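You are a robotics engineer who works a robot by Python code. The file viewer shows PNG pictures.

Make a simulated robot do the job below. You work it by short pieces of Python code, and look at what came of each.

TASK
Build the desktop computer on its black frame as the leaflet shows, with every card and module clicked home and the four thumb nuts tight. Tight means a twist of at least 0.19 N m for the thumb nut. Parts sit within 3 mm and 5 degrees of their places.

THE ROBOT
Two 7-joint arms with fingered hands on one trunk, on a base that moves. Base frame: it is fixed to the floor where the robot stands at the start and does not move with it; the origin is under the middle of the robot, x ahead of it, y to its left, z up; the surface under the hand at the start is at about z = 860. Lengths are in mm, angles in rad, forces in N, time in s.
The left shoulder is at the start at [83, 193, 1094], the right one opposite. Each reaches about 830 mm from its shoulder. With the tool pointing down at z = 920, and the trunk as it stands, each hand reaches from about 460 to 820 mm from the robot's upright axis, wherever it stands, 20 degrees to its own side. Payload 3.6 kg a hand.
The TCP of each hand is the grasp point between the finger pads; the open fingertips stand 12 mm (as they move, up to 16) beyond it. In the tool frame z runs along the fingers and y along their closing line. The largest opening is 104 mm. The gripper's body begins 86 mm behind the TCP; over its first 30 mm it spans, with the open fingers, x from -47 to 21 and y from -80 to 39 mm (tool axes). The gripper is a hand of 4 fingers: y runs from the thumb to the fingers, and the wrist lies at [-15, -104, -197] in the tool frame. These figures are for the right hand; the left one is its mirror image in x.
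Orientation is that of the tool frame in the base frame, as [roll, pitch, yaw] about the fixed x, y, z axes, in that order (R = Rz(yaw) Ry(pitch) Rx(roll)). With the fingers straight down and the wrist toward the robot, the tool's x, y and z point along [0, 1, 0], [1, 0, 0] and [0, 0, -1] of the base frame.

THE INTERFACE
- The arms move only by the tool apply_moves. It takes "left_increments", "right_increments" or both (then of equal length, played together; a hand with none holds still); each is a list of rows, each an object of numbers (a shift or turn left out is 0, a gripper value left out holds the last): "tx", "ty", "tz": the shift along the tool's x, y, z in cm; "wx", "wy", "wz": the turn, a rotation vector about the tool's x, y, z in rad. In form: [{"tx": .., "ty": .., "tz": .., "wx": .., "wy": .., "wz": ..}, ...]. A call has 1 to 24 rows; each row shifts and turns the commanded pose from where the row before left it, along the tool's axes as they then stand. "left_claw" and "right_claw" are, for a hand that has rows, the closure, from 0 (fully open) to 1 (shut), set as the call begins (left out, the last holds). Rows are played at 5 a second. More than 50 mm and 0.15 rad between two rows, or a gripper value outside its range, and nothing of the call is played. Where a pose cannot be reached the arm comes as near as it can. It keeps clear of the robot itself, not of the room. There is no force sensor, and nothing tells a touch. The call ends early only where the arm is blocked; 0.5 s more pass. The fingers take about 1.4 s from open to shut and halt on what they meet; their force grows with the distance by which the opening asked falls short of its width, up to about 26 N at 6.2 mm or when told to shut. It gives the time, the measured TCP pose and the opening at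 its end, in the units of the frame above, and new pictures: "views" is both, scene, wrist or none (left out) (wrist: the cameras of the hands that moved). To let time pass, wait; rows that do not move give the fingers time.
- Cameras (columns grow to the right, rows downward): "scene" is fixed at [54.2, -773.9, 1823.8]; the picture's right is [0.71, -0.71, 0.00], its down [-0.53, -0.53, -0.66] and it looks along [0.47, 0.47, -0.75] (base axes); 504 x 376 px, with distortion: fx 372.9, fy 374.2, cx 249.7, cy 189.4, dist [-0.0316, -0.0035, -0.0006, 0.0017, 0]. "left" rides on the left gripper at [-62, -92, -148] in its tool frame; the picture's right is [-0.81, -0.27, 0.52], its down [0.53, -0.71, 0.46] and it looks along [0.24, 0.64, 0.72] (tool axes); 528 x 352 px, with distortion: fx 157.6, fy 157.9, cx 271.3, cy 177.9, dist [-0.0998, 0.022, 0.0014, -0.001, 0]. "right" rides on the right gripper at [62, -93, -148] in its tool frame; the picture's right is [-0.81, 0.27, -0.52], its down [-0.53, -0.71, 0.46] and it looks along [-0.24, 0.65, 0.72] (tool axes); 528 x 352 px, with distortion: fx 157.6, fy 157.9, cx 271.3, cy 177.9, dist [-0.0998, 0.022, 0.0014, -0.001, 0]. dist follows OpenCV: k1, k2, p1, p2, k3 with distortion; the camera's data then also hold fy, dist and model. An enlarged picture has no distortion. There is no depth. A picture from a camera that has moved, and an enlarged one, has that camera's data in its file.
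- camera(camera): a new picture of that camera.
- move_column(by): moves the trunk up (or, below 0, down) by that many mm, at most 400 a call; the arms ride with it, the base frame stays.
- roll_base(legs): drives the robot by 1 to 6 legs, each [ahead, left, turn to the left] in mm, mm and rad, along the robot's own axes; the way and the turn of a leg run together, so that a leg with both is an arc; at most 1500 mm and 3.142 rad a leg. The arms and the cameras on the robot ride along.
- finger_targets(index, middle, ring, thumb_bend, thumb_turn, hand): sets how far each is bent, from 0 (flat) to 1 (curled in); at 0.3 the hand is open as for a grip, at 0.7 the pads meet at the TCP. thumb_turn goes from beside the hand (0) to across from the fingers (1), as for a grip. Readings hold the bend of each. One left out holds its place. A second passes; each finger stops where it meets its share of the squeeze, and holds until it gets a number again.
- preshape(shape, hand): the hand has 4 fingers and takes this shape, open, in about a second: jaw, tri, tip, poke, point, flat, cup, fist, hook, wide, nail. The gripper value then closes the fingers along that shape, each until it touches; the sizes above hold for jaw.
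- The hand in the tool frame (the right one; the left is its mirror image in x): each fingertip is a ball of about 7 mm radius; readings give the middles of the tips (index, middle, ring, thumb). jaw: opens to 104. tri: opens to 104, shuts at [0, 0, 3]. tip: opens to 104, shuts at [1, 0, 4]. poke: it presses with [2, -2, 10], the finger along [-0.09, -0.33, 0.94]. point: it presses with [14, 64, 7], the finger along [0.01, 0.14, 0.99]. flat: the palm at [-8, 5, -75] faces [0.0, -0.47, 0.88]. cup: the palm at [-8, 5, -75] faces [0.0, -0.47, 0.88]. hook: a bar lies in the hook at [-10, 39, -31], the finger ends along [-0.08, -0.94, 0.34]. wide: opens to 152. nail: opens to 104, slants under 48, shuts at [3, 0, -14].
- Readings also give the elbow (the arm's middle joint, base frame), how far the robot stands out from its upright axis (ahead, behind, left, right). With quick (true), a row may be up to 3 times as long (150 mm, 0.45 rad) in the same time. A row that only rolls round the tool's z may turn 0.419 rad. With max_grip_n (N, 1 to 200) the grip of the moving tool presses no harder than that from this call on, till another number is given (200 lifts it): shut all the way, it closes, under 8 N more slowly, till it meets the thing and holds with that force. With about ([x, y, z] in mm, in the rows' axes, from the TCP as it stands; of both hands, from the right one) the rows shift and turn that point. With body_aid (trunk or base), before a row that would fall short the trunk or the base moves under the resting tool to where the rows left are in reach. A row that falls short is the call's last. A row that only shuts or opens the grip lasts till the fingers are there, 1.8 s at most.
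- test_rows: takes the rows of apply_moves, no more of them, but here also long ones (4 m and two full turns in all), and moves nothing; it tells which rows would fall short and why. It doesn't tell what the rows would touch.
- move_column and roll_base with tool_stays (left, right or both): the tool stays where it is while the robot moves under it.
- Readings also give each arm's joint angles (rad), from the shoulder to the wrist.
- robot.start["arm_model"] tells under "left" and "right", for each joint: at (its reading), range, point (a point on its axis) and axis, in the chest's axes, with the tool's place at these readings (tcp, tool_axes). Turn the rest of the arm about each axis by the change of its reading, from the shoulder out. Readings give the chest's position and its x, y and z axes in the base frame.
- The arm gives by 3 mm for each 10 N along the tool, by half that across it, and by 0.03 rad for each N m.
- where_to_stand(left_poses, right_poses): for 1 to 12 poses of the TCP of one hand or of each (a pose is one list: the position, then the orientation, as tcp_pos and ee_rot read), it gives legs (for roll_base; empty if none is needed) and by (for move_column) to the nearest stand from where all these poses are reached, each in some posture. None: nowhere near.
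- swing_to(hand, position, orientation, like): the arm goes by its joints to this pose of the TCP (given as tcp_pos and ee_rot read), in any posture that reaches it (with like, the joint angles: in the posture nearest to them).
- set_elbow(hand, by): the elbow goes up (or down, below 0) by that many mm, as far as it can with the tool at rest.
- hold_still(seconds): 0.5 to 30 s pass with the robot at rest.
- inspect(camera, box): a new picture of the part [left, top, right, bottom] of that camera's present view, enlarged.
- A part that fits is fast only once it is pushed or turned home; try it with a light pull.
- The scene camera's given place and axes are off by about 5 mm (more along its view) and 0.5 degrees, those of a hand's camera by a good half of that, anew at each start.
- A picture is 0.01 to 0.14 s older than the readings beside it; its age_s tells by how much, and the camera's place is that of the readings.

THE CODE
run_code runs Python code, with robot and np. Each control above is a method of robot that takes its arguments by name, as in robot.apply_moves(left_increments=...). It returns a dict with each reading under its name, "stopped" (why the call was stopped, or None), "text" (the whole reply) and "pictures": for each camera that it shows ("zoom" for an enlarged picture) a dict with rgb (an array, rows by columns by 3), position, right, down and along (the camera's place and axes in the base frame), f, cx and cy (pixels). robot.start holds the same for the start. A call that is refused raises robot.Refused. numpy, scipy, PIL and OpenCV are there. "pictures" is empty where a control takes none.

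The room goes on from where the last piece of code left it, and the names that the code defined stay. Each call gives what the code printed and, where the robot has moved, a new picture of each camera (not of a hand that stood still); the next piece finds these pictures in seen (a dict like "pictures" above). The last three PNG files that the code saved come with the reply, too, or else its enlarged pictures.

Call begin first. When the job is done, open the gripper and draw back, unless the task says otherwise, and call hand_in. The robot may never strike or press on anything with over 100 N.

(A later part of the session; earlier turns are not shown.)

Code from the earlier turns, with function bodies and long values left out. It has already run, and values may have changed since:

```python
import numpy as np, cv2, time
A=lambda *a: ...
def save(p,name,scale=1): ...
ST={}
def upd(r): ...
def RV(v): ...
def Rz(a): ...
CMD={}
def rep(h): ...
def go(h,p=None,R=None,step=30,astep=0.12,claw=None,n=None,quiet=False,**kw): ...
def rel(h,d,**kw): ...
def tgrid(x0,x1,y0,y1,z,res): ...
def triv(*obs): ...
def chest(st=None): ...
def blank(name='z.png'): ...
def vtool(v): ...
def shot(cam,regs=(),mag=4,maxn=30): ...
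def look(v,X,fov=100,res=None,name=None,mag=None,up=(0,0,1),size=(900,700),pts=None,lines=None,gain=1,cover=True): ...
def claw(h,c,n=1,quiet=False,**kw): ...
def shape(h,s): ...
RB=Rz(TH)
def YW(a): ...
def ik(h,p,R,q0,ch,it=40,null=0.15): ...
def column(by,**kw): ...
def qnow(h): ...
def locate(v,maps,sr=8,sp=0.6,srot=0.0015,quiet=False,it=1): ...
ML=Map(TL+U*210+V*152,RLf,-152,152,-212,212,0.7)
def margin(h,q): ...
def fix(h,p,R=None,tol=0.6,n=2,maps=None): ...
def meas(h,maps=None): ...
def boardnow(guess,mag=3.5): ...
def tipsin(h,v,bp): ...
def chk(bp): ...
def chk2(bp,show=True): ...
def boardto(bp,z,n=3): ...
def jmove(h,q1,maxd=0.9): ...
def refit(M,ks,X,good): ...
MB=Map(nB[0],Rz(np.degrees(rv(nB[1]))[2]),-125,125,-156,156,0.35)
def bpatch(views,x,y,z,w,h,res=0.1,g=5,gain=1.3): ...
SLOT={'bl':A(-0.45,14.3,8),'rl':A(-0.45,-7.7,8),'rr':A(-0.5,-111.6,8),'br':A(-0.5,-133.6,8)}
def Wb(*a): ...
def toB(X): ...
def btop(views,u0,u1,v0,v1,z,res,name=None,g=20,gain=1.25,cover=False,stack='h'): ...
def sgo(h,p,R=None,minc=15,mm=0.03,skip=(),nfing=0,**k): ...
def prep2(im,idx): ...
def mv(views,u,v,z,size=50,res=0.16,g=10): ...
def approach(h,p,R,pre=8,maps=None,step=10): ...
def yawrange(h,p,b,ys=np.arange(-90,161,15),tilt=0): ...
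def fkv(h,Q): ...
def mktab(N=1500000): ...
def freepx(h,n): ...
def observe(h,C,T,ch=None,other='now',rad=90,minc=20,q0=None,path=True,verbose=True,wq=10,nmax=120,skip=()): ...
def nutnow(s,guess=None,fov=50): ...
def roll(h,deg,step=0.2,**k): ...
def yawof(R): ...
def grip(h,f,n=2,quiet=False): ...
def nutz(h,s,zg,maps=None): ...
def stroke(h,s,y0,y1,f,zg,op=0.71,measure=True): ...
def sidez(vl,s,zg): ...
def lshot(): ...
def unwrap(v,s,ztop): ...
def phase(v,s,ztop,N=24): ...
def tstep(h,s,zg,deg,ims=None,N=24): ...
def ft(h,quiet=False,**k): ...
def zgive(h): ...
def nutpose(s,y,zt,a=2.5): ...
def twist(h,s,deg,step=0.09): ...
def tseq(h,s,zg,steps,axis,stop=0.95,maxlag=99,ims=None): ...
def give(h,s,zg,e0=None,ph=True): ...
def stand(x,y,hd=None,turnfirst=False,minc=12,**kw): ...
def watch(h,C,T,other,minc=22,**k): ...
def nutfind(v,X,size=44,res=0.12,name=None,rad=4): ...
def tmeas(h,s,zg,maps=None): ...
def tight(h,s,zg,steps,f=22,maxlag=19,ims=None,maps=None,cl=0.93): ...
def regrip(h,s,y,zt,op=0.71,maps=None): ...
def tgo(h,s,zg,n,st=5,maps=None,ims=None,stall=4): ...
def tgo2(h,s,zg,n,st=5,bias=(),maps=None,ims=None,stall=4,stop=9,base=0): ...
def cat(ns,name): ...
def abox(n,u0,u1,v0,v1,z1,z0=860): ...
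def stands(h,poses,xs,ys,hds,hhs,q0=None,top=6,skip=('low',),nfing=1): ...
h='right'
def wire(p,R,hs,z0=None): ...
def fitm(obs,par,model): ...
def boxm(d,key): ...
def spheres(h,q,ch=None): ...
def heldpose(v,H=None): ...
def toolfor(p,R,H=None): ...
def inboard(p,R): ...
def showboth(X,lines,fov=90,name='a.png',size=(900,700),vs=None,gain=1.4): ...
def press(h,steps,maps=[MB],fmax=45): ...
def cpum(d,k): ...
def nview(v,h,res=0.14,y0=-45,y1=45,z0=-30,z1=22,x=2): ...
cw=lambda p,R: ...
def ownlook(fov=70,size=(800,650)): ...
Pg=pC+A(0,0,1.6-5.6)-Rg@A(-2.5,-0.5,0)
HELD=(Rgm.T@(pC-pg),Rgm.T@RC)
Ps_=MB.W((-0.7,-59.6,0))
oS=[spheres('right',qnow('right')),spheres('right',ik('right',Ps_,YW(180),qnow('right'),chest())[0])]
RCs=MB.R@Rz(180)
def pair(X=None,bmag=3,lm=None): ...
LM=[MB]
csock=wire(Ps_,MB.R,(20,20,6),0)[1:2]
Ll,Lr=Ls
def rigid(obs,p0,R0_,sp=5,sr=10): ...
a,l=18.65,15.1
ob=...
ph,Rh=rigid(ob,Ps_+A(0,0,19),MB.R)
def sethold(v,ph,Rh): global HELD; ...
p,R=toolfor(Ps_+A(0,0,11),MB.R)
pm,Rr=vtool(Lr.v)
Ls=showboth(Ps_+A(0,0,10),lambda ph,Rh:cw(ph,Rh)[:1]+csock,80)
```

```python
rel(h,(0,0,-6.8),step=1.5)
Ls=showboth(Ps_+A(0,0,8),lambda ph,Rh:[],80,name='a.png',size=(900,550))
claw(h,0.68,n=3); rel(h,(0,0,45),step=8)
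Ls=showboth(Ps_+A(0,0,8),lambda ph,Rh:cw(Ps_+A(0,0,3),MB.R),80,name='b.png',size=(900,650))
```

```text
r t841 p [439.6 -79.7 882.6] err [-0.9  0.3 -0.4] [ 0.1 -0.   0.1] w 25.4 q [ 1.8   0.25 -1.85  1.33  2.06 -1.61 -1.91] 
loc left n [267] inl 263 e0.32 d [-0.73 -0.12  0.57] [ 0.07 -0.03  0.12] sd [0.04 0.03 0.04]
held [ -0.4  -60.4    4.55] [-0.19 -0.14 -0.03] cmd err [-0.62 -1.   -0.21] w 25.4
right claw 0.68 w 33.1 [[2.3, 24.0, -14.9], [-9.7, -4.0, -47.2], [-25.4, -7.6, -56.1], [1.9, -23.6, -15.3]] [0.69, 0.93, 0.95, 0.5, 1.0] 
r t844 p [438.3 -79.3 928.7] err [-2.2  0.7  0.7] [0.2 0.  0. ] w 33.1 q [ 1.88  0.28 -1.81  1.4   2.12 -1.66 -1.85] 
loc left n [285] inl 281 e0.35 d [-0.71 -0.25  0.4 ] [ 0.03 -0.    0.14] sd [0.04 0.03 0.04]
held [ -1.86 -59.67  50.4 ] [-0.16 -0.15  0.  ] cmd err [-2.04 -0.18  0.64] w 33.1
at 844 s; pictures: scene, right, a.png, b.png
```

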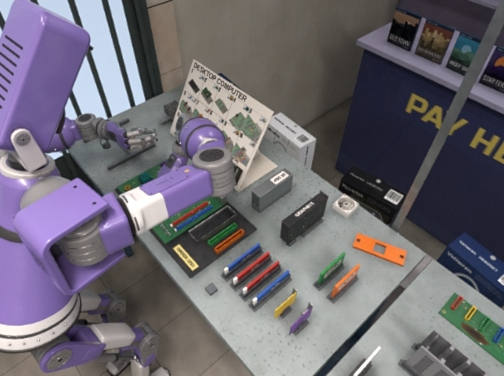

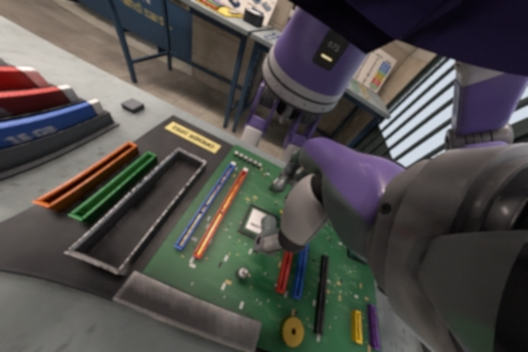

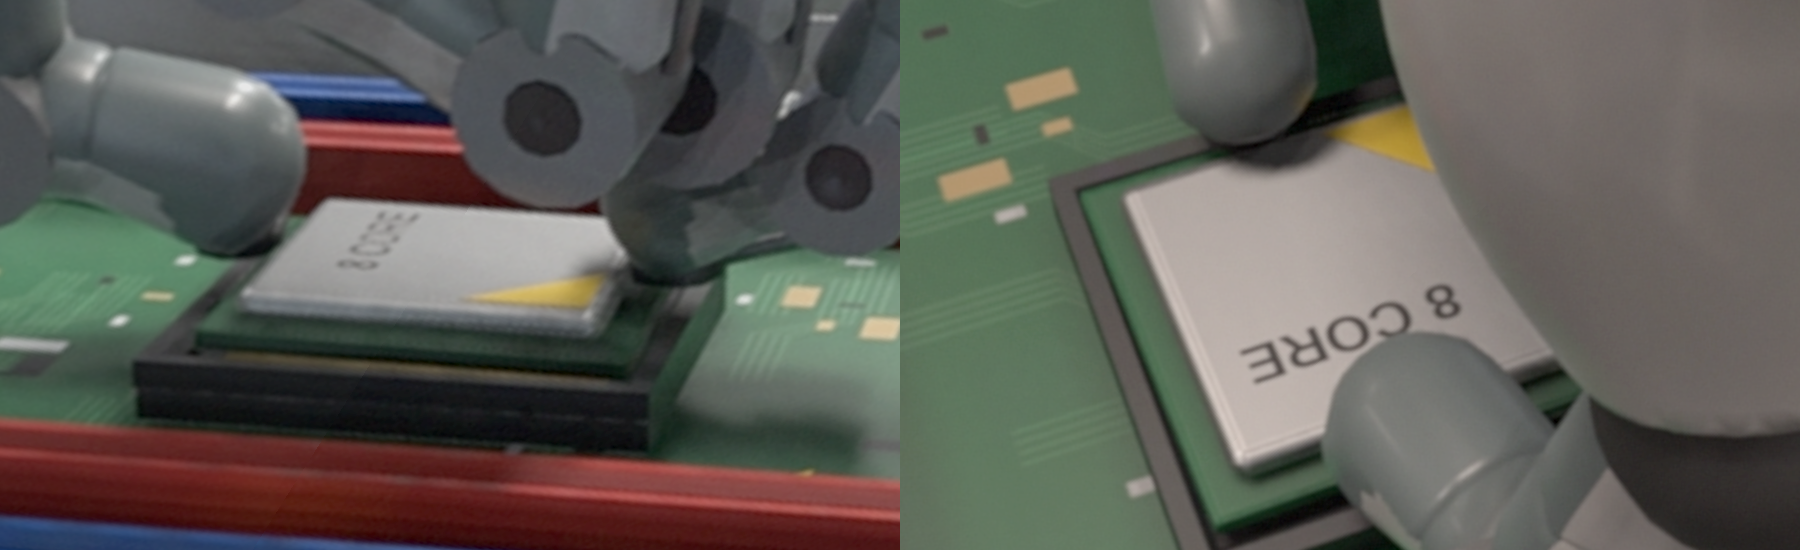

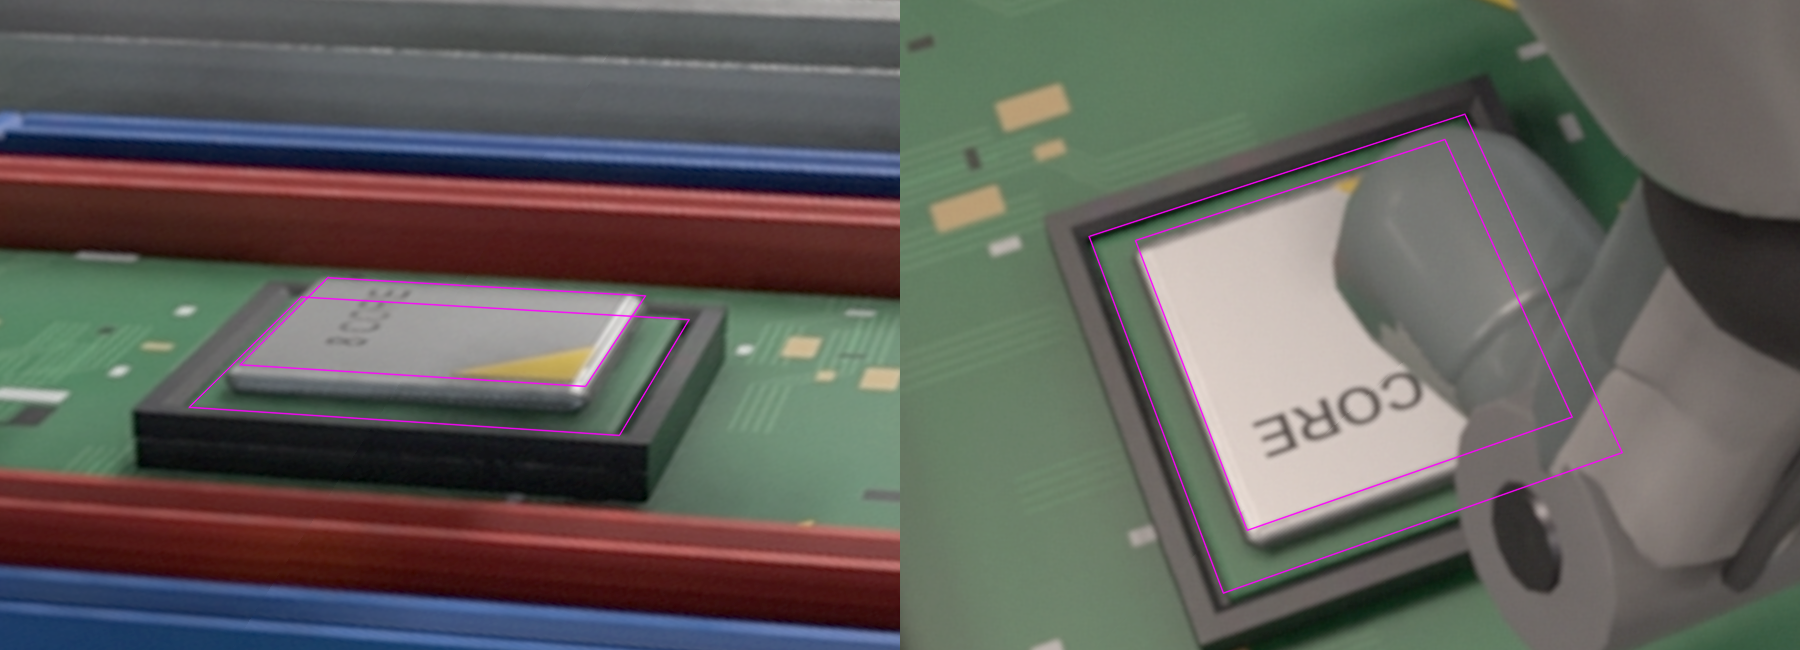

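```python
sgo(h,Ps_+A(0,0,90),YW(170),skip=('low',)); sgo(h,Ps_+A(0,0,90),YW(90))
shape(h,'tri'); claw(h,0.93,n=7,max_grip_n=200)
sgo(h,Ps_+A(0,0,35),YW(90),skip=('low',)); fix(h,Ps_+A(0,0,7.6+13+4),YW(90),maps=[MB],n=1)
o=press(h,[4,3,3,2],fmax=17)
rel(h,(0,0,30),step=8); rel(h,(0,0,70))
Ls=showboth(Ps_+A(0,0,8),lambda ph,Rh:cw(Ps_+A(0,0,3),MB.R),80,name='a.png',size=(900,600)); blank('b.png')
poses=[(Wb(459,-458,895),YW(90)),(Wb(459,-458,990),YW(90)),(MB.W((0,-133,110)),YW(90)),(MB.W((0,14,110)),YW(90)),(MB.W((0,14,30)),YW(90))]
o=stands(h,poses,[-120,-50],[-250,-180,-100],[-10,5],[70,130],top=6)
```

```text
r t845 p [438.3 -79.5 969.6] err [-1.8 -1.9 -0.2] [0.  0.  0.3] w 33.1 q [ 1.93  0.46 -1.72  1.58  2.18 -1.52 -1.77] 
r t848 p [439.  -77.9 971.3] err [-1.1 -0.3  1.5] [ 0.3  0.1 -0.1] w 33.1 q [ 2.14  0.83 -1.97  2.13  1.66 -0.64 -0.22] 
right tri w 95.4 [[7.9, 57.3, 3.9], [-8.6, 55.6, 3.8], [-24.6, -6.7, -55.0], [0.3, -59.5, 2.4]] 
right claw 0.93 w 5.5 [[7.9, 11.1, 3.3], [-8.5, 10.5, 4.2], [-24.6, -6.7, -55.0], [-0.1, -11.2, 3.4]] [0.67, 0.67, 0.95, 0.69, 1.0] 
r t853 p [439.1 -76.8 914.2] err [-1.   0.8 -0.6] [0.2 0.3 0.2] w 5.5 q [ 2.01  0.8  -2.02  2.08  1.53 -0.55 -0.21] 
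fix right [ 0.75 -0.29 -0.09] [-0.16 -0.17  0.14] q [ 2.    0.78 -2.04  2.05  1.5  -0.53 -0.2 ]
 z 21.32 F [1. 0. 3.] xy [0.2 0. ] w 5.5 [[8, 11, 3], [-8, 10, 4], [0, -11, 3]]
 z 20.75 F [-0.  6. 11.] xy [-0.   0.9] w 5.6 [[8, 11, 3], [-8, 10, 4], [-1, -12, 3]]
 z 20.08 F [ 3.  7. 19.] xy [0.4 1. ] w 9.3 [[8, 11, 3], [-8, 10, 4], [1, -12, 3]]
r t857 p [440.8 -78.2 924.6] err [-0.9 -1.  -1. ] [-0.  -0.   0.2] w 7.1 q [ 2.03  0.8  -2.01  2.08  1.54 -0.57 -0.2 ] 
r t858 p [441.  -78.8 994.3] err [-0.7 -1.6 -1.3] [-0.  -0.   0.2] w 7.1 q [ 2.15  0.84 -1.92  2.13  1.7  -0.7  -0.22] 
loc left n [290] inl 284 e0.32 d [-0.78 -0.42  0.03] [ 0.02 -0.01  0.14] sd [0.04 0.03 0.04]
held [  2.44 -60.41 116.62] [  7.59  -8.69 -90.38] cmd err [-0.7 -0.9 -1.2] w 7.1
30 (-120, -100, 5, 130) m0.22 clr 30 cards [ 1.64  0.95 -1.49  0.67  2.24 -1.45 -1.84]
30 (-50, -100, -10, 130) m0.43 clr 30 cards [ 1.69  0.81 -1.53  0.92  2.18 -1.38 -1.72]
30 (-120, -180, 5, 70) m0.50 clr 30 cards [ 1.9   1.12 -1.54  1.24  2.19 -1.3  -1.45]
30 (-50, -180, 5, 130) m0.58 clr 30 cards [ 1.68  1.25 -1.63  1.45  2.21 -1.09 -1.5 ]
30 (-120, -250, 5, 70) m0.22 clr 30 cards [ 1.91  1.07 -1.55  1.4   2.13 -1.18 -1.26]
30 (-120, -100, 5, 70) m0.36 clr 30 cards [ 1.9   1.11 -1.54  0.94  2.23 -1.47 -1.68]
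at 858 s; pictures: scene, right, a.png, b.png
```

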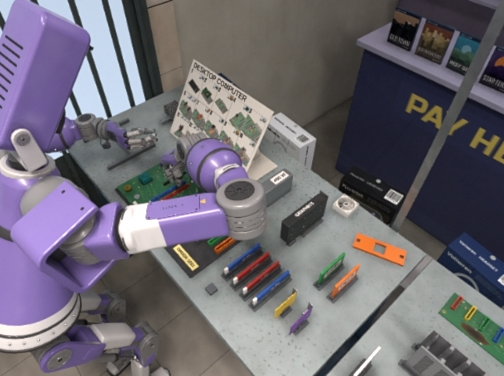

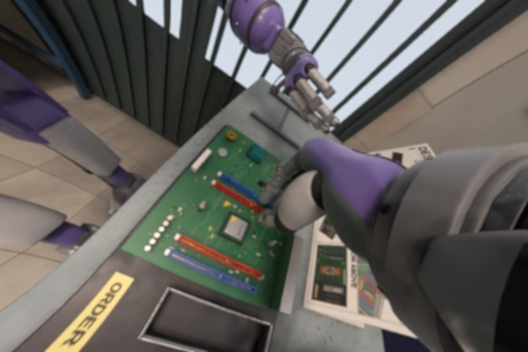

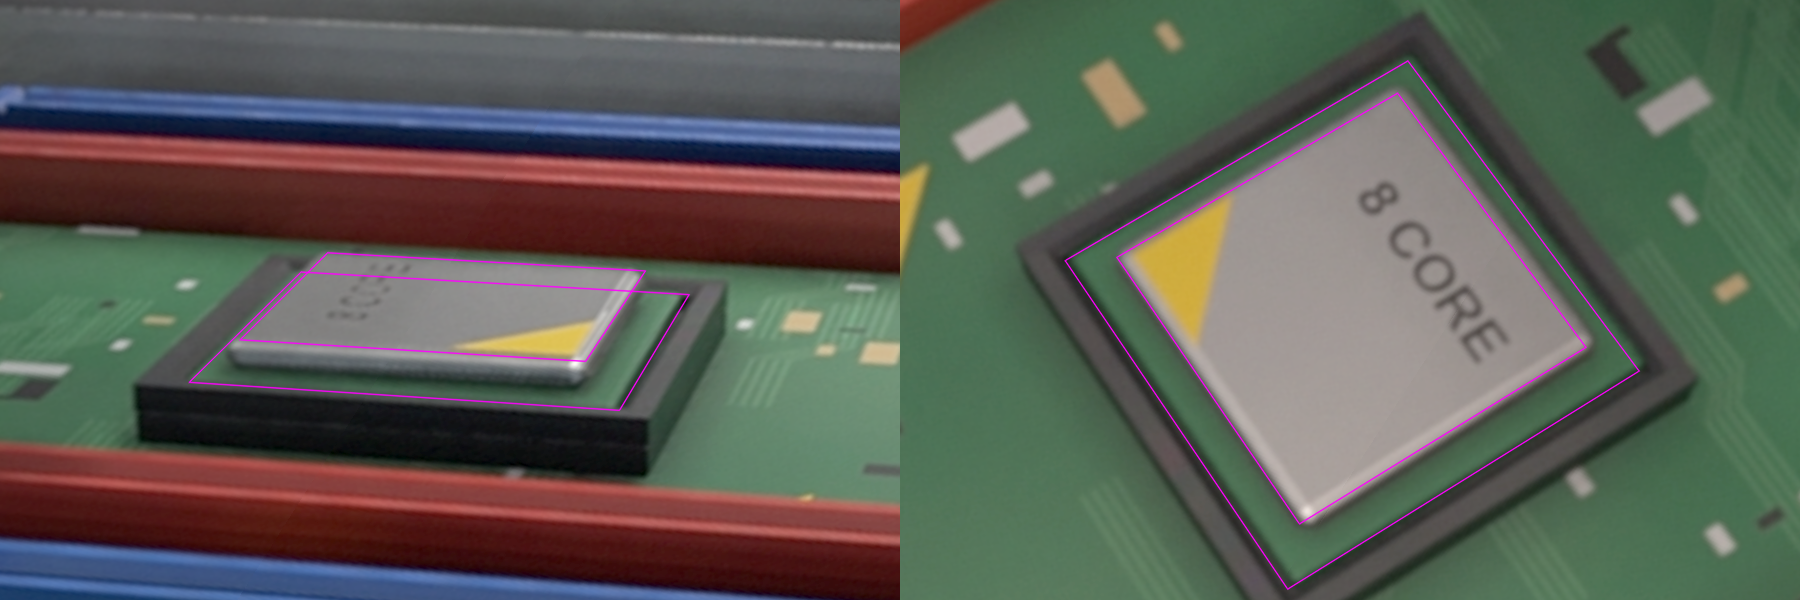

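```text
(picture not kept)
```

```python
claw(h,0.8,n=2); sgo(h,(440,-150,1020),YW(90))
stand(-85,-180); column(-20)
sgo(h,Wb(500,-330,1000),YW(90))
v1=shot(h); G=Wb(tgrid(380,540,-475,-325,890,5)); v1.cover(G,4)
sgo(h,Wb(480,-400,1000),YW(10))
v2=shot(h); v2.cover(G,4); print(v1.P[0],v2.P[0])
L1=look(v1,Wb(459,-380,885),200,size=(1000,800),gain=1.3,cover=False,up=(0,0,1)); L2=look(v2,Wb(459,-400,885),220,size=(1000,800),gain=1.3,cover=False)
L1.save('a.png'); L2.save('b.png')
```

```text
right claw 0.8 w 21.1 [[9.2, 18.6, 4.1], [-8.6, 18.0, 4.1], [-24.6, -6.7, -55.0], [0.0, -18.1, 3.2]] [0.62, 0.62, 0.95, 0.62, 1.0] 
r t860 p [ 439.8 -150.5 1020. ] err [-0.2 -0.5  0. ] [-0.2 -0.2  0.1] w 21.1 q [ 2.22  1.09 -1.89  2.18  1.89 -0.83 -0.48] 
base [ -81.7   -177.       5.099] t 862.0 out [478.0, 260.0, 533.0, 526.0] 
trunk 108.0 
r t865 p [ 477.4 -360.  1000. ] err [-1.   0.6 -0. ] [ 0.4  0.1 -0.2] w 21.1 q [ 1.62  0.88 -0.95  1.38  1.81 -1.47 -0.99] 
r t868 p [ 454.4 -429.  1000.1] err [0.3 0.2 0.1] [ 0.  -0.1 -0.2] w 21.1 q [ 1.49  1.25 -0.98  2.03  1.05 -1.23  0.74] 
[ 410.967 -449.998 1149.391] [ 355.183 -378.556 1150.561]
at 868 s; pictures: scene, right, left, a.png, b.png
```

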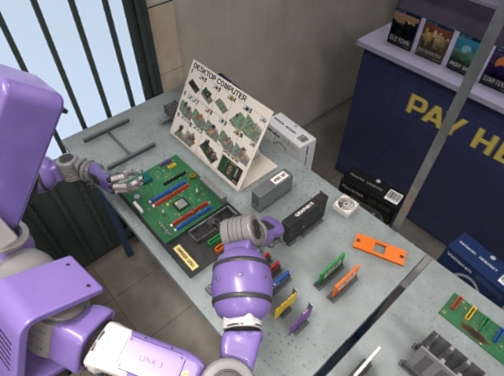

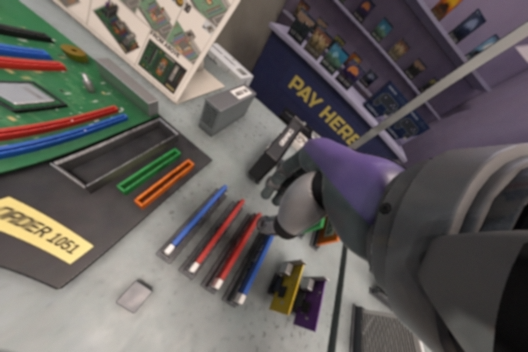

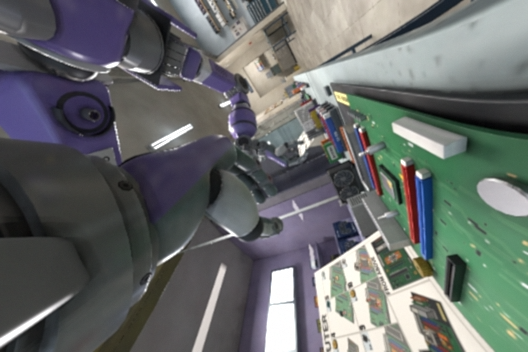

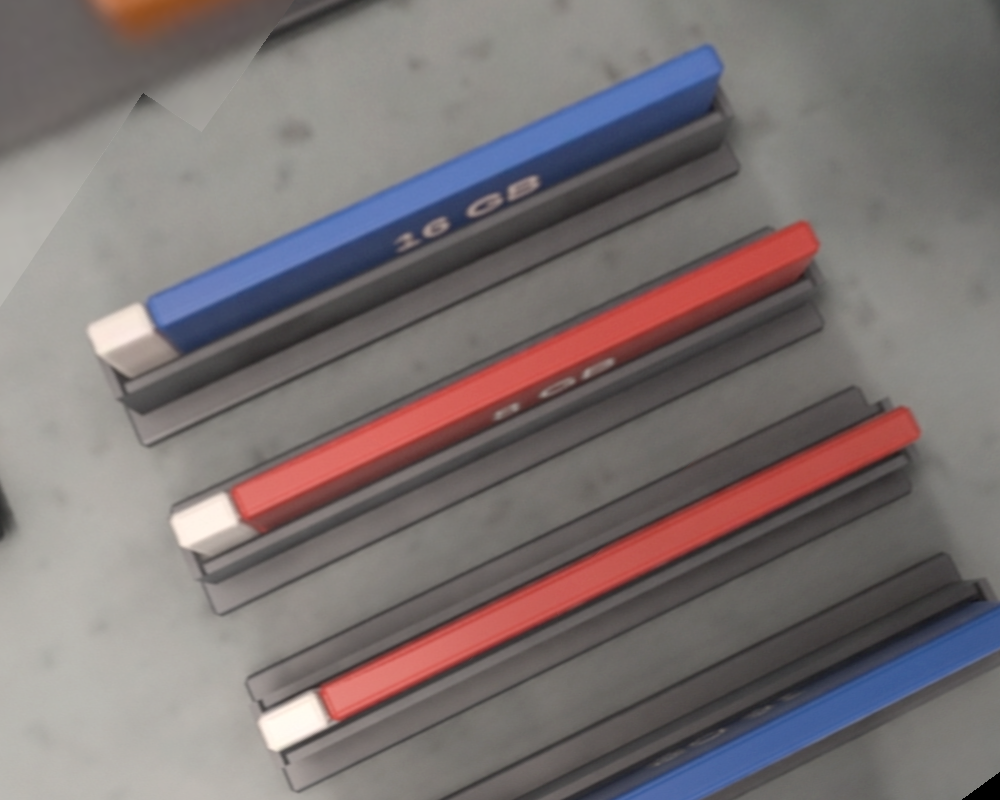

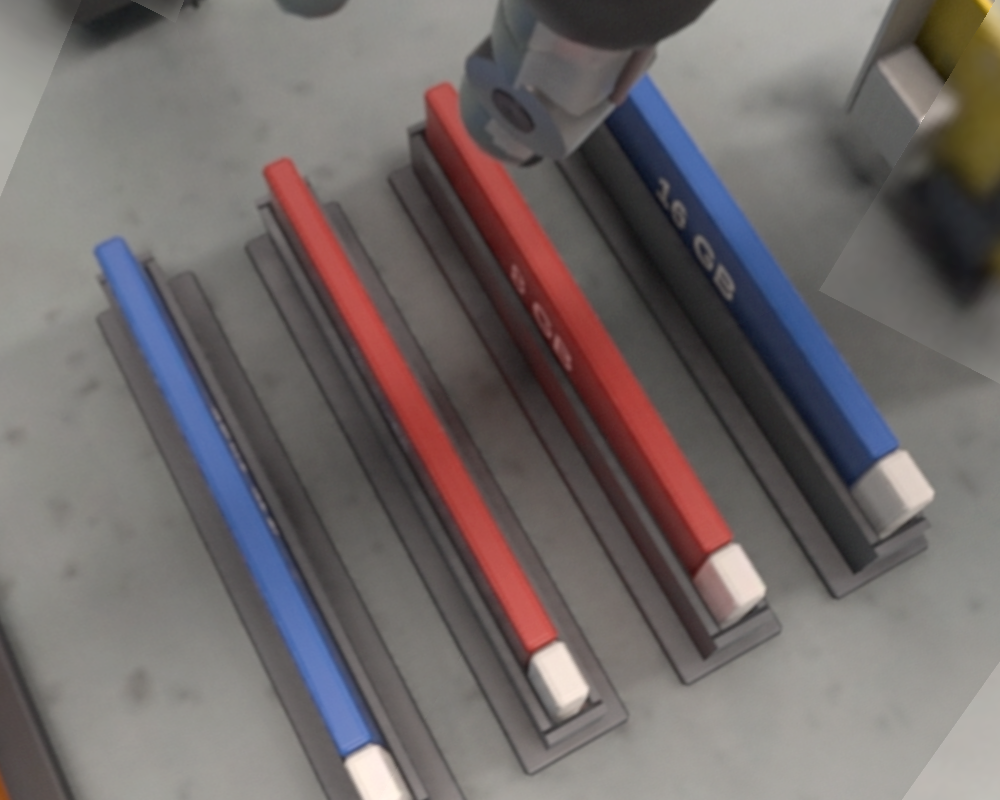

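```python
for n,a,b in [('1far',(715,57),(108,241)),('1bd',(152,313),(360,747)),('2far',(812,234),(277,161)),('2bd',(237,503),(543,646)),('2near',(177,528),(572,708)),('3far',(913,420),(438,87)),('3bd',(325,704),(719,548)),('3near',(265,734),(752,594)),
              ('base1',(738,171),(190,272)),('base2',(219,614),(627,717))]:
    X,e=triv(L1.o(*a),L2.o(*b)); print(n,toB(X).round(1),e)
btop([v1,v2],380,540,-475,-325,893,0.17,name='a.png',g=10); blank('b.png')
```

```text
1far [ 523.8 -340.8  905.9] [0.13 0.13]
1bd [ 405.6 -340.8  905.3] [0.34 0.34]
2far [ 523.9 -380.4  906. ] [0.22 0.22]
2bd [ 405.6 -380.   903.7] [0.25 0.25]
2near [ 393.2 -379.1  901.1] [0.52 0.52]
3far [ 524.3 -419.8  905. ] [0.36 0.36]
3bd [ 405.5 -419.7  903.9] [0.17 0.17]
3near [ 394.4 -419.8  906.9] [0.02 0.02]
base1 [ 530.8 -352.8  864.3] [0.08 0.08]
base2 [ 387.7 -392.6  863.6] [0.13 0.13]
at 868 s; pictures: a.png, b.png
```

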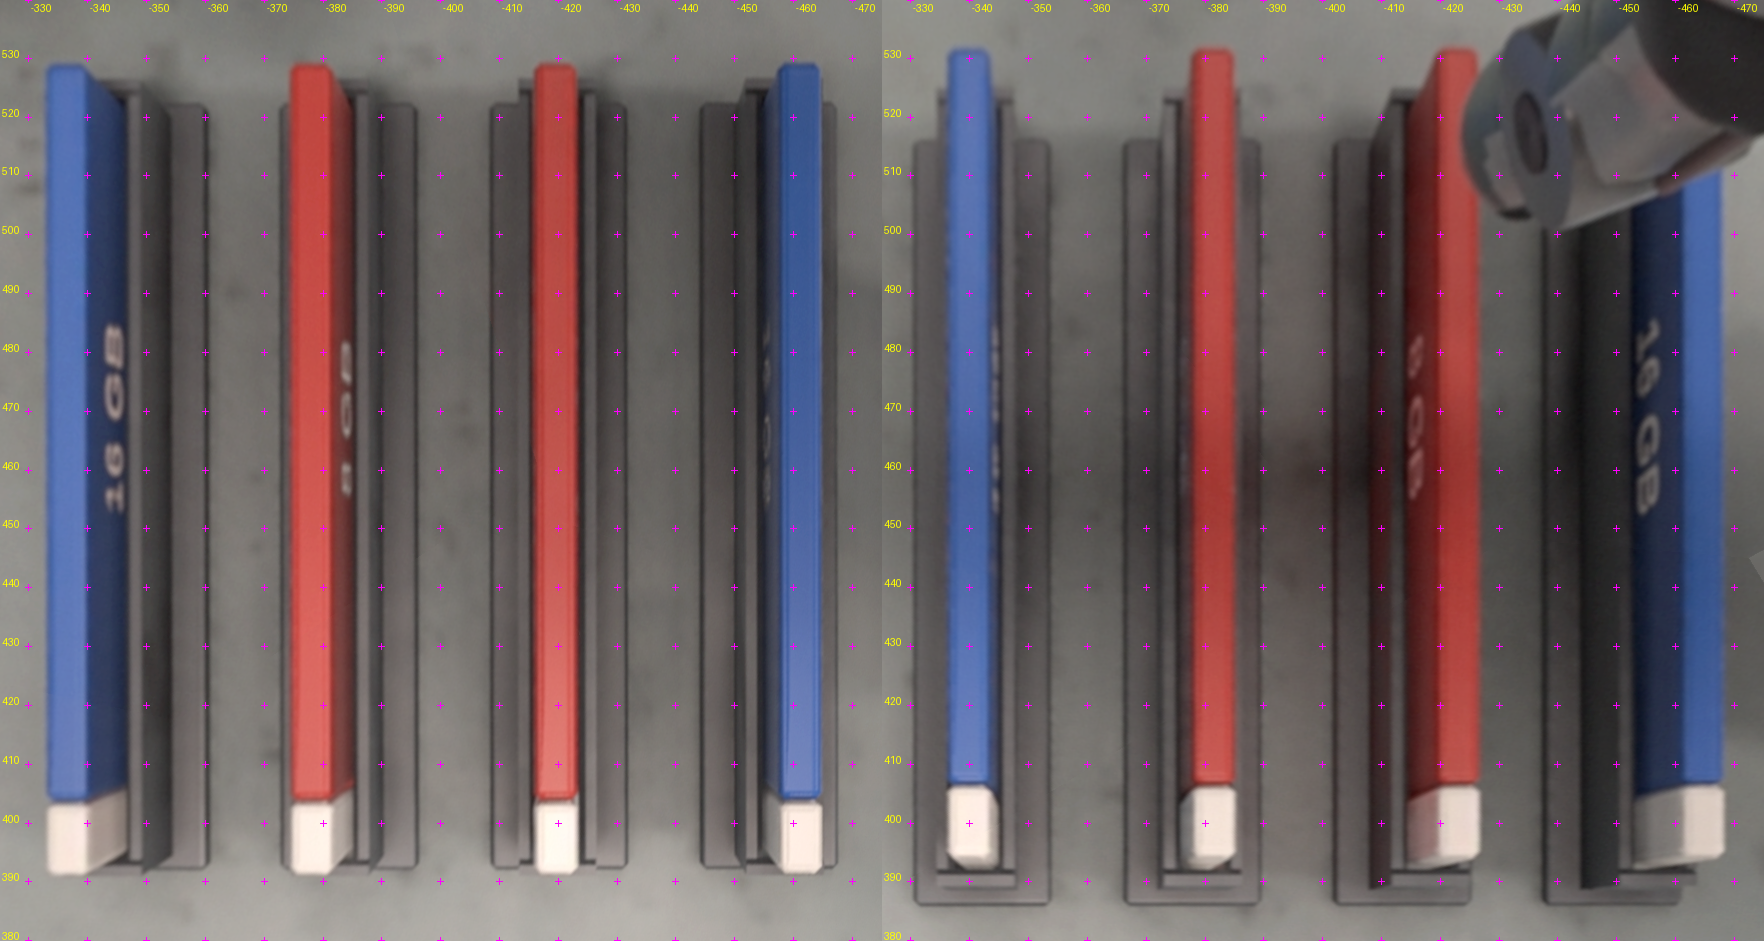

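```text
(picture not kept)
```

```python
print(SLOT)
def rS(ps,R=None,hh='right'):
    out=[]; q=qnow(hh)
    for p in ps:
        q=ik(hh,p,YW(90) if R is None else R,q,chest())[0]; out.append(spheres(hh,q))
    return out
sgo(h,Wb(458.6,-340.7,990),YW(90))
oS=rS([MB.W((0,14.3,38)),MB.W((0,14.3,100)),MB.W((0,-60,100))])
o=observe('left',MB.W((-260,20,70)),MB.W((0,14.3,15)),other=oS,minc=25)
print(watch('left',MB.W((-260,20,70)),MB.W((0,14.3,15)),oS,minc=25))
```

```text
{'bl': array([-0.45, 14.3 ,  8.  ]), 'rl': array([-0.45, -7.7 ,  8.  ]), 'rr': array([  -0.5, -111.6,    8. ]), 'br': array([  -0.5, -133.6,    8. ])}
r t871 p [ 435.9 -368.6  991.1] err [-0.5  0.1  1.1] [ 0.4 -0.1  0.2] w 21.1 q [ 1.54  1.02 -0.96  1.59  1.86 -1.38 -0.95] 
1668 cands
sc-6 q [ 0.01  0.45 -0.01  2.25  0.44  0.23 -0.23] tcp [ 355.   50. 1019.] z [ 0.98 -0.07 -0.21] cam [186.  18. 950.] clr 60 other path 22 other m0.26
sc-6 q [ 0.02  0.34  0.05  2.28 -0.48  0.17  0.57] tcp [ 357.   43. 1017.] z [ 0.97 -0.05 -0.24] cam [186.  18. 950.] clr 55 other path 17 other m0.23
sc-6 q [-0.    0.36  0.03  2.33 -0.11  0.07  0.04] tcp [ 355.   51. 1021.] z [ 0.97  0.08 -0.24] cam [186.  18. 950.] clr 58 other path 17 other m0.18
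watch q [ 0.01  0.45 -0.01  2.25  0.44  0.23 -0.23] cam [186.  18. 950.] tcp [ 355.   50. 1019.] clr (np.float64(60.07223784455657), 'other') (np.float64(59.285499143262086), 'low')
l t873 p [ 365.5   -2.4 1056.6] err [-0.7 -0.2  0.1] [ 0.1  0.2 -0.2] w 28.1 q [ 0.31  0.96 -0.36  2.18  0.56  0.48 -0.61] 
l t875 p [ 354.1   48.3 1018.4] err [-0.1 -1.3  0.7] [ 0.1 -0.  -0.2] w 28.1 q [ 0.    0.44 -0.01  2.26  0.44  0.23 -0.23] 
True
at 875 s; pictures: scene, right, left
```

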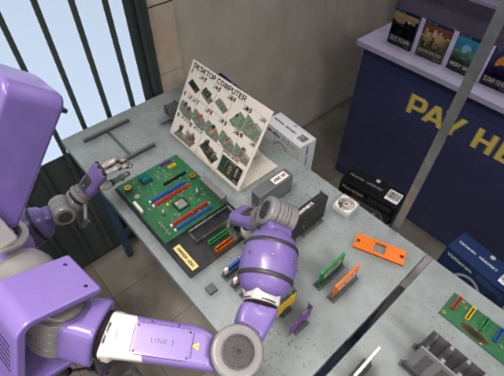

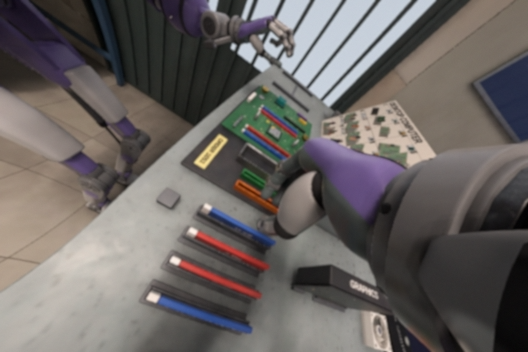

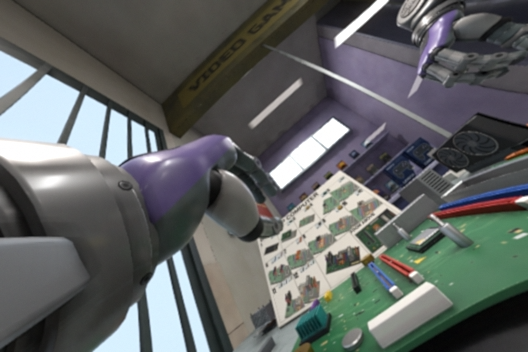

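```python
RV_=[-340.7,-380.2,-419.7,-459.2]
def ramw(p,R):  # p = middle of the top face
    return wire(p,R,(65.5,3.35,-24),0)[:1]+[A([[-53.2,3.35,0],[-53.2,-3.35,0],[-53.2,-3.35,-20]])@R.T+p]
def rampre(k,zg=3.0):
    global pR,RR,Pg
    pR=Wb(458.6,RV_[k],905); RR=RB; Rg=YW(90); Pg=pR+A(0,0,-zg)+Rg@A(0,0.8,0)
    claw(h,0.82,n=2,quiet=True,max_grip_n=200)
    sgo(h,Pg+A(0,0,75),Rg); go(h,Pg+A(0,0,22),Rg,step=20,quiet=True); fix(h,Pg+A(0,0,20),Rg,n=1); rel(h,(0,0,-20),step=5)
    v=shot(h); print('tool',(Rg.T@(vtool(v)[0]-Pg)).round(1),ST['right_width']); L=look(v,pR+A(-15,0,-8),150,size=(1100,700),gain=1.3); L.save('a.png',lines=ramw(pR,RR)); return L
L=rampre(0)
```

```text
r t876 p [ 436.3 -366.8  977.1] err [-0.2  1.1  0.1] [ 0.3 -0.1 -0.1] w 20.0 q [ 1.52  1.02 -0.96  1.59  1.85 -1.36 -0.96] 
fix right [0.85 0.79 0.5 ] [-0.09  0.21  0.02] q [ 1.44  1.   -1.02  1.55  1.82 -1.27 -1.03]
r t879 p [ 437.7 -366.3  900.7] err [-1.2  1.  -0.4] [0.3 0.1 0. ] w 20.0 q [ 1.41  0.99 -1.02  1.52  1.81 -1.24 -1.07] 
tool [-0.7  1.3  0.5] 20.0
at 879 s; pictures: scene, right, a.png
```

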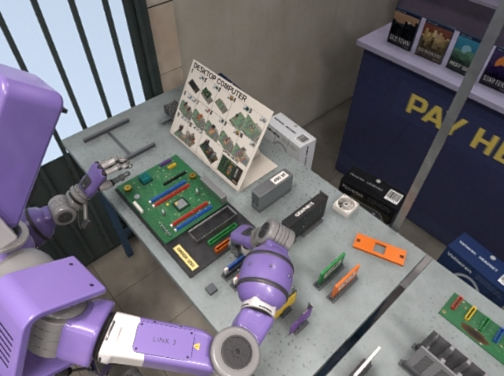

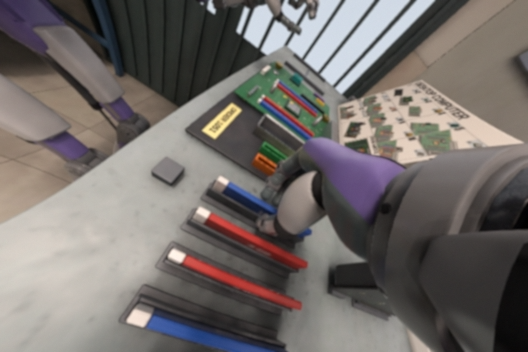

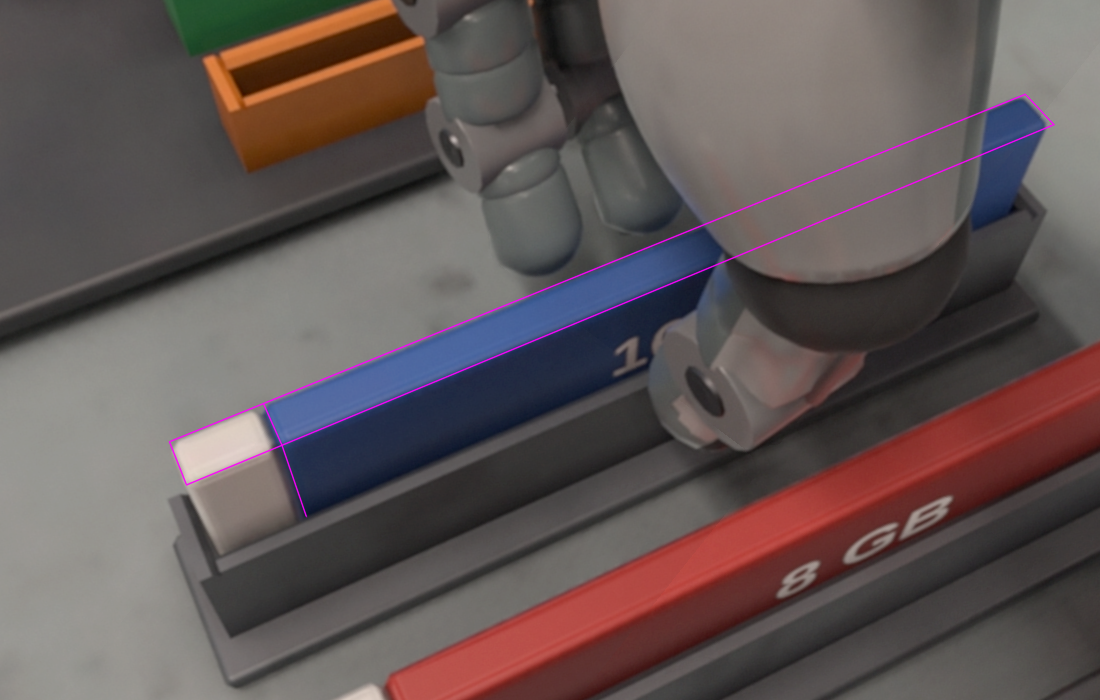

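```python
def rampick(f=20):
    global HELD
    grip(h,f); pg,Rgm=meas(h); HELD=(Rgm.T@(pR-pg),Rgm.T@RR); print('held at',HELD[0].round(1))
    rel(h,(0,0,12),step=4,quiet=True); rel(h,(0,0,28),step=7,quiet=True); rel(h,(0,0,50),step=15); print(ST['right_fingertips'],ST['right_width'])
rel(h,(0,-1.2,0),quiet=True); rampick()
S_=MB.W(SLOT['bl']); p,R=toolfor(S_+A(0,0,95),MB.R); sgo(h,p,R,step=25)
p,R=toolfor(S_+A(0,0,60),MB.R); sgo(h,p,R,step=10,skip=('low',))
LM=[MB,ML]
vl,vr=pair(); ph,Rh=heldpose(vr); print(inboard(ph,Rh))
Ll=look(vl,ph+A(-40,0,-35),110,size=(700,800),gain=1.3); Lr=look(vr,ph+A(-10,0,-20),160,size=(1200,800),gain=1.3)
save(np.hstack([Ll.draw(lines=ramw(ph,Rh)),Lr.draw(lines=ramw(ph,Rh))]),'a.png')
```

```text
right claw 1.0 w 2.9 [[8.9, 7.7, 4.9], [-8.4, 9.1, 3.8], [-25.0, -6.1, -65.1], [0.6, -8.4, 3.2]] [0.69, 0.69, 1.0, 0.69, 1.0] 
held at [ 1.  -0.3 -2.8]
r t885 p [ 438.4 -369.8  992. ] err [-0.5 -1.3  0.9] [0.3 0.1 0. ] w 2.7 q [ 1.58  1.02 -0.99  1.58  1.87 -1.39 -0.94] 
[[8.9, 7.7, 4.9], [-8.4, 9.1, 3.8], [-25.7, -3.9, -66.6], [0.6, -8.4, 3.2]] 2.7
r t888 p [444.   -4.4 979.3] err [-2.1 -0.7 -0.7] [ 0.1 -0.  -0. ] w 4.2 q [ 1.74  0.13 -1.2   1.23  1.46 -1.18 -0.43] 
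r t889 p [445.4  -3.5 946.5] err [-0.7  0.2  1.5] [ 0.2 -0.1 -0. ] w 4.1 q [ 1.7   0.13 -1.24  1.21  1.45 -1.12 -0.46] 
loc left n [245, 310] inl 549 e0.39 d [-0.18 -0.18 -0.67] [-0.02 -0.03  0.03] sd [0.03 0.03 0.03]
(array([-1.  , 14.41, 68.88]), array([ 0.2 , -0.12,  0.11]))
at 889 s; pictures: scene, right, a.png
```

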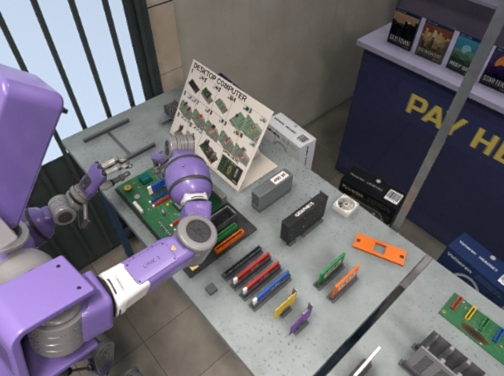

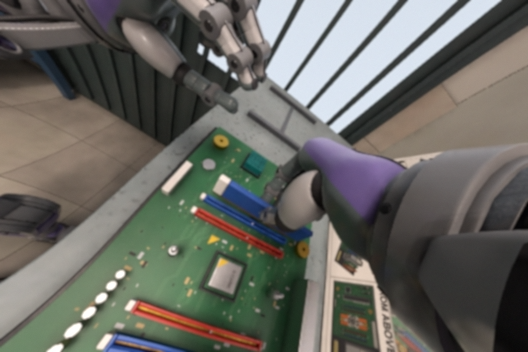

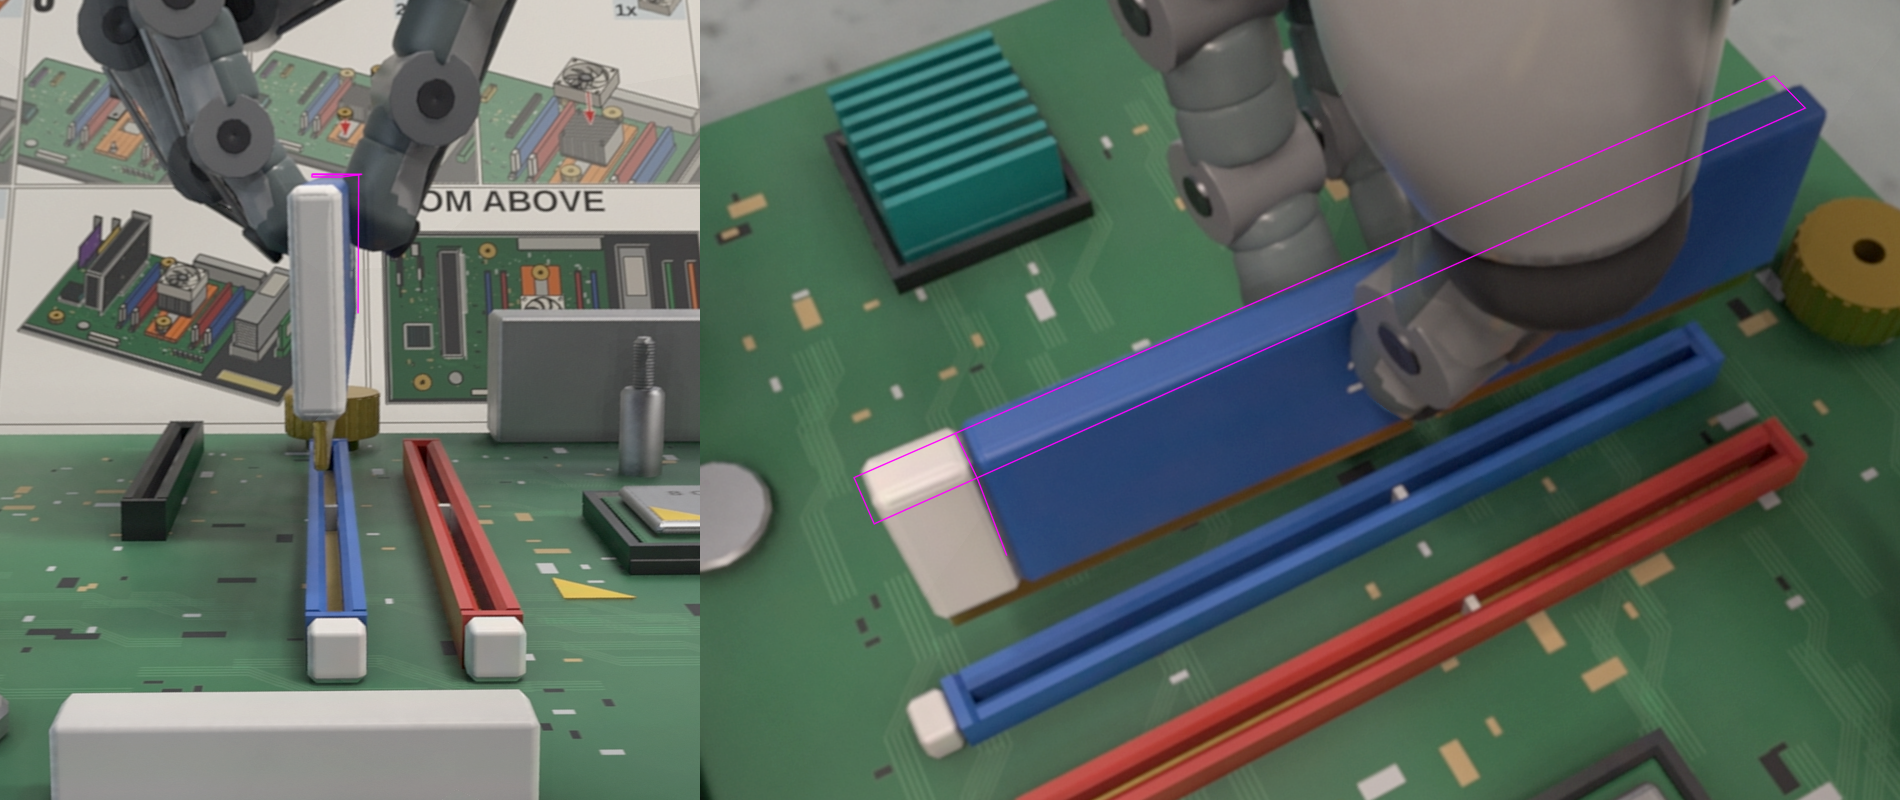

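```python
def rigidp(obs,p0,R0_,extra,sp=5,sr=5):
    def m(d,k): return p0+A(d['x'],d['y'],d['z'])+RV(np.radians([d['rx'],d['ry'],d['rz']]))@R0_@A(k(d) if callable(k) else k)
    d=fitm(obs,dict(x=(0,sp),y=(0,sp),z=(0,sp),rx=(0,sr),ry=(0,sr),rz=(0,sr),**extra),m)
    return p0+A(d['x'],d['y'],d['z']),RV(np.radians([d['rx'],d['ry'],d['rz']]))@R0_,d
ob=[(Ll.o(313.5,185),(-65.3,0,-0.1)),(Ll.o(320.5,420),lambda d:(-65.2,0,-d['H'])),(Ll.o(322,470),lambda d:(-65.2,0,-d['H']-d['T'])),(Ll.o(347,181),(65,-3.0,-0.3)),
    (Lr.o(1103,86),(65.1,3.0,-0.3)),(Lr.o(1126,113),(65.1,-3.0,-0.3)),(Lr.o(1075,262),lambda d:(65.1,-3.0,-d['H']+.3)),(Lr.o(160,472),(-65.1,3.0,-0.3)),(Lr.o(246,617),lambda d:(-65.1,-3.0,-d['H']+.3)),(Lr.o(256,626),lambda d:(-65.3,-0.8,-d['H']-d['T'])),(Lr.o(271,445),(-53.2,0,0))]
ph,Rh,d=rigidp(ob,ph,Rh,dict(H=(32,5),T=(6,3))); print(inboard(ph,Rh)); RH_,RT_=d['H'],d['T']
sethold(Lr.v,ph,Rh)
def ramw(p,R):
    return wire(p,R,(65.5,3.35,0),0)[:1]+[A([[-65.4,0,0],[-65.4,0,-RH_-RT_],[65.4,0,-RH_-RT_],[65.4,0,0]])@R.T+p]
def moveheld(v,P,R,step=3,n=1,maps=None,tol=0.5):
    p,Rt=toolfor(P,R); pm,Rr=vtool(v); go(h,CMD[h][0]+p-pm,Rt@Rr.T@CMD[h][1],step=step,astep=0.03,quiet=True); return fix(h,p,Rt,maps=maps or [MB],n=n,tol=tol)
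def slotw(S_,l=66.9,w=2.4): return wire(S_,MB.R,(l,w,0),0)[:1]
def ramlook(S_,name='a.png'):
    vl,vr=pair(); ph,Rh=heldpose(vr); print('held',(MB.R.T@(ph-S_)-A(0,0,RH_+RT_)).round(2),inboard(ph,Rh)[1],'cmd err',(vtool(vr)[0]-CMD[h][0]).round(2),'w',ST[h+'_width'])
    Ll=look(vl,S_+A(-45,0,16),60,size=(600,800),gain=1.3); Lr=look(vr,S_+A(-10,0,18),160,size=(1300,800),gain=1.3)
    save(np.hstack([L.draw(lines=ramw(ph,Rh)) for L in (Ll,Lr)]),name); return Ll,Lr
moveheld(Lr.v,S_+A(0,0,RH_+RT_+3),MB.R,n=2)
Ll,Lr=ramlook(S_)
```

```text
x=1.52(0.26) y=-0.24(0.19) z=-0.65(0.29) rx=-1.48(0.41) ry=-1.25(0.22) rz=-2.70(0.16) H=31.89(0.36) T=7.31(0.33) | res [0.81 0.17 0.08 2.19 0.64 0.31 0.77 1.5  0.33 0.27 0.53]
(array([ 0.53, 14.27, 68.24]), array([-1.2 , -1.46, -2.58]))
fix right [-0.21 -0.17 -0.09] [ 0.03 -0.05  0.06] q [ 1.66  0.12 -1.22  1.15  1.49 -1.12 -0.57]
loc left n [271, 271] inl 536 e0.40 d [-0.29 -0.31 -0.48] [-0.   -0.02  0.03] sd [0.03 0.03 0.03]
held [-0.21 -0.19  2.91] [ 0.03 -0.05  0.07] cmd err [-1.42  0.31  1.9 ] w 2.5
at 892 s; pictures: scene, right, a.png
```

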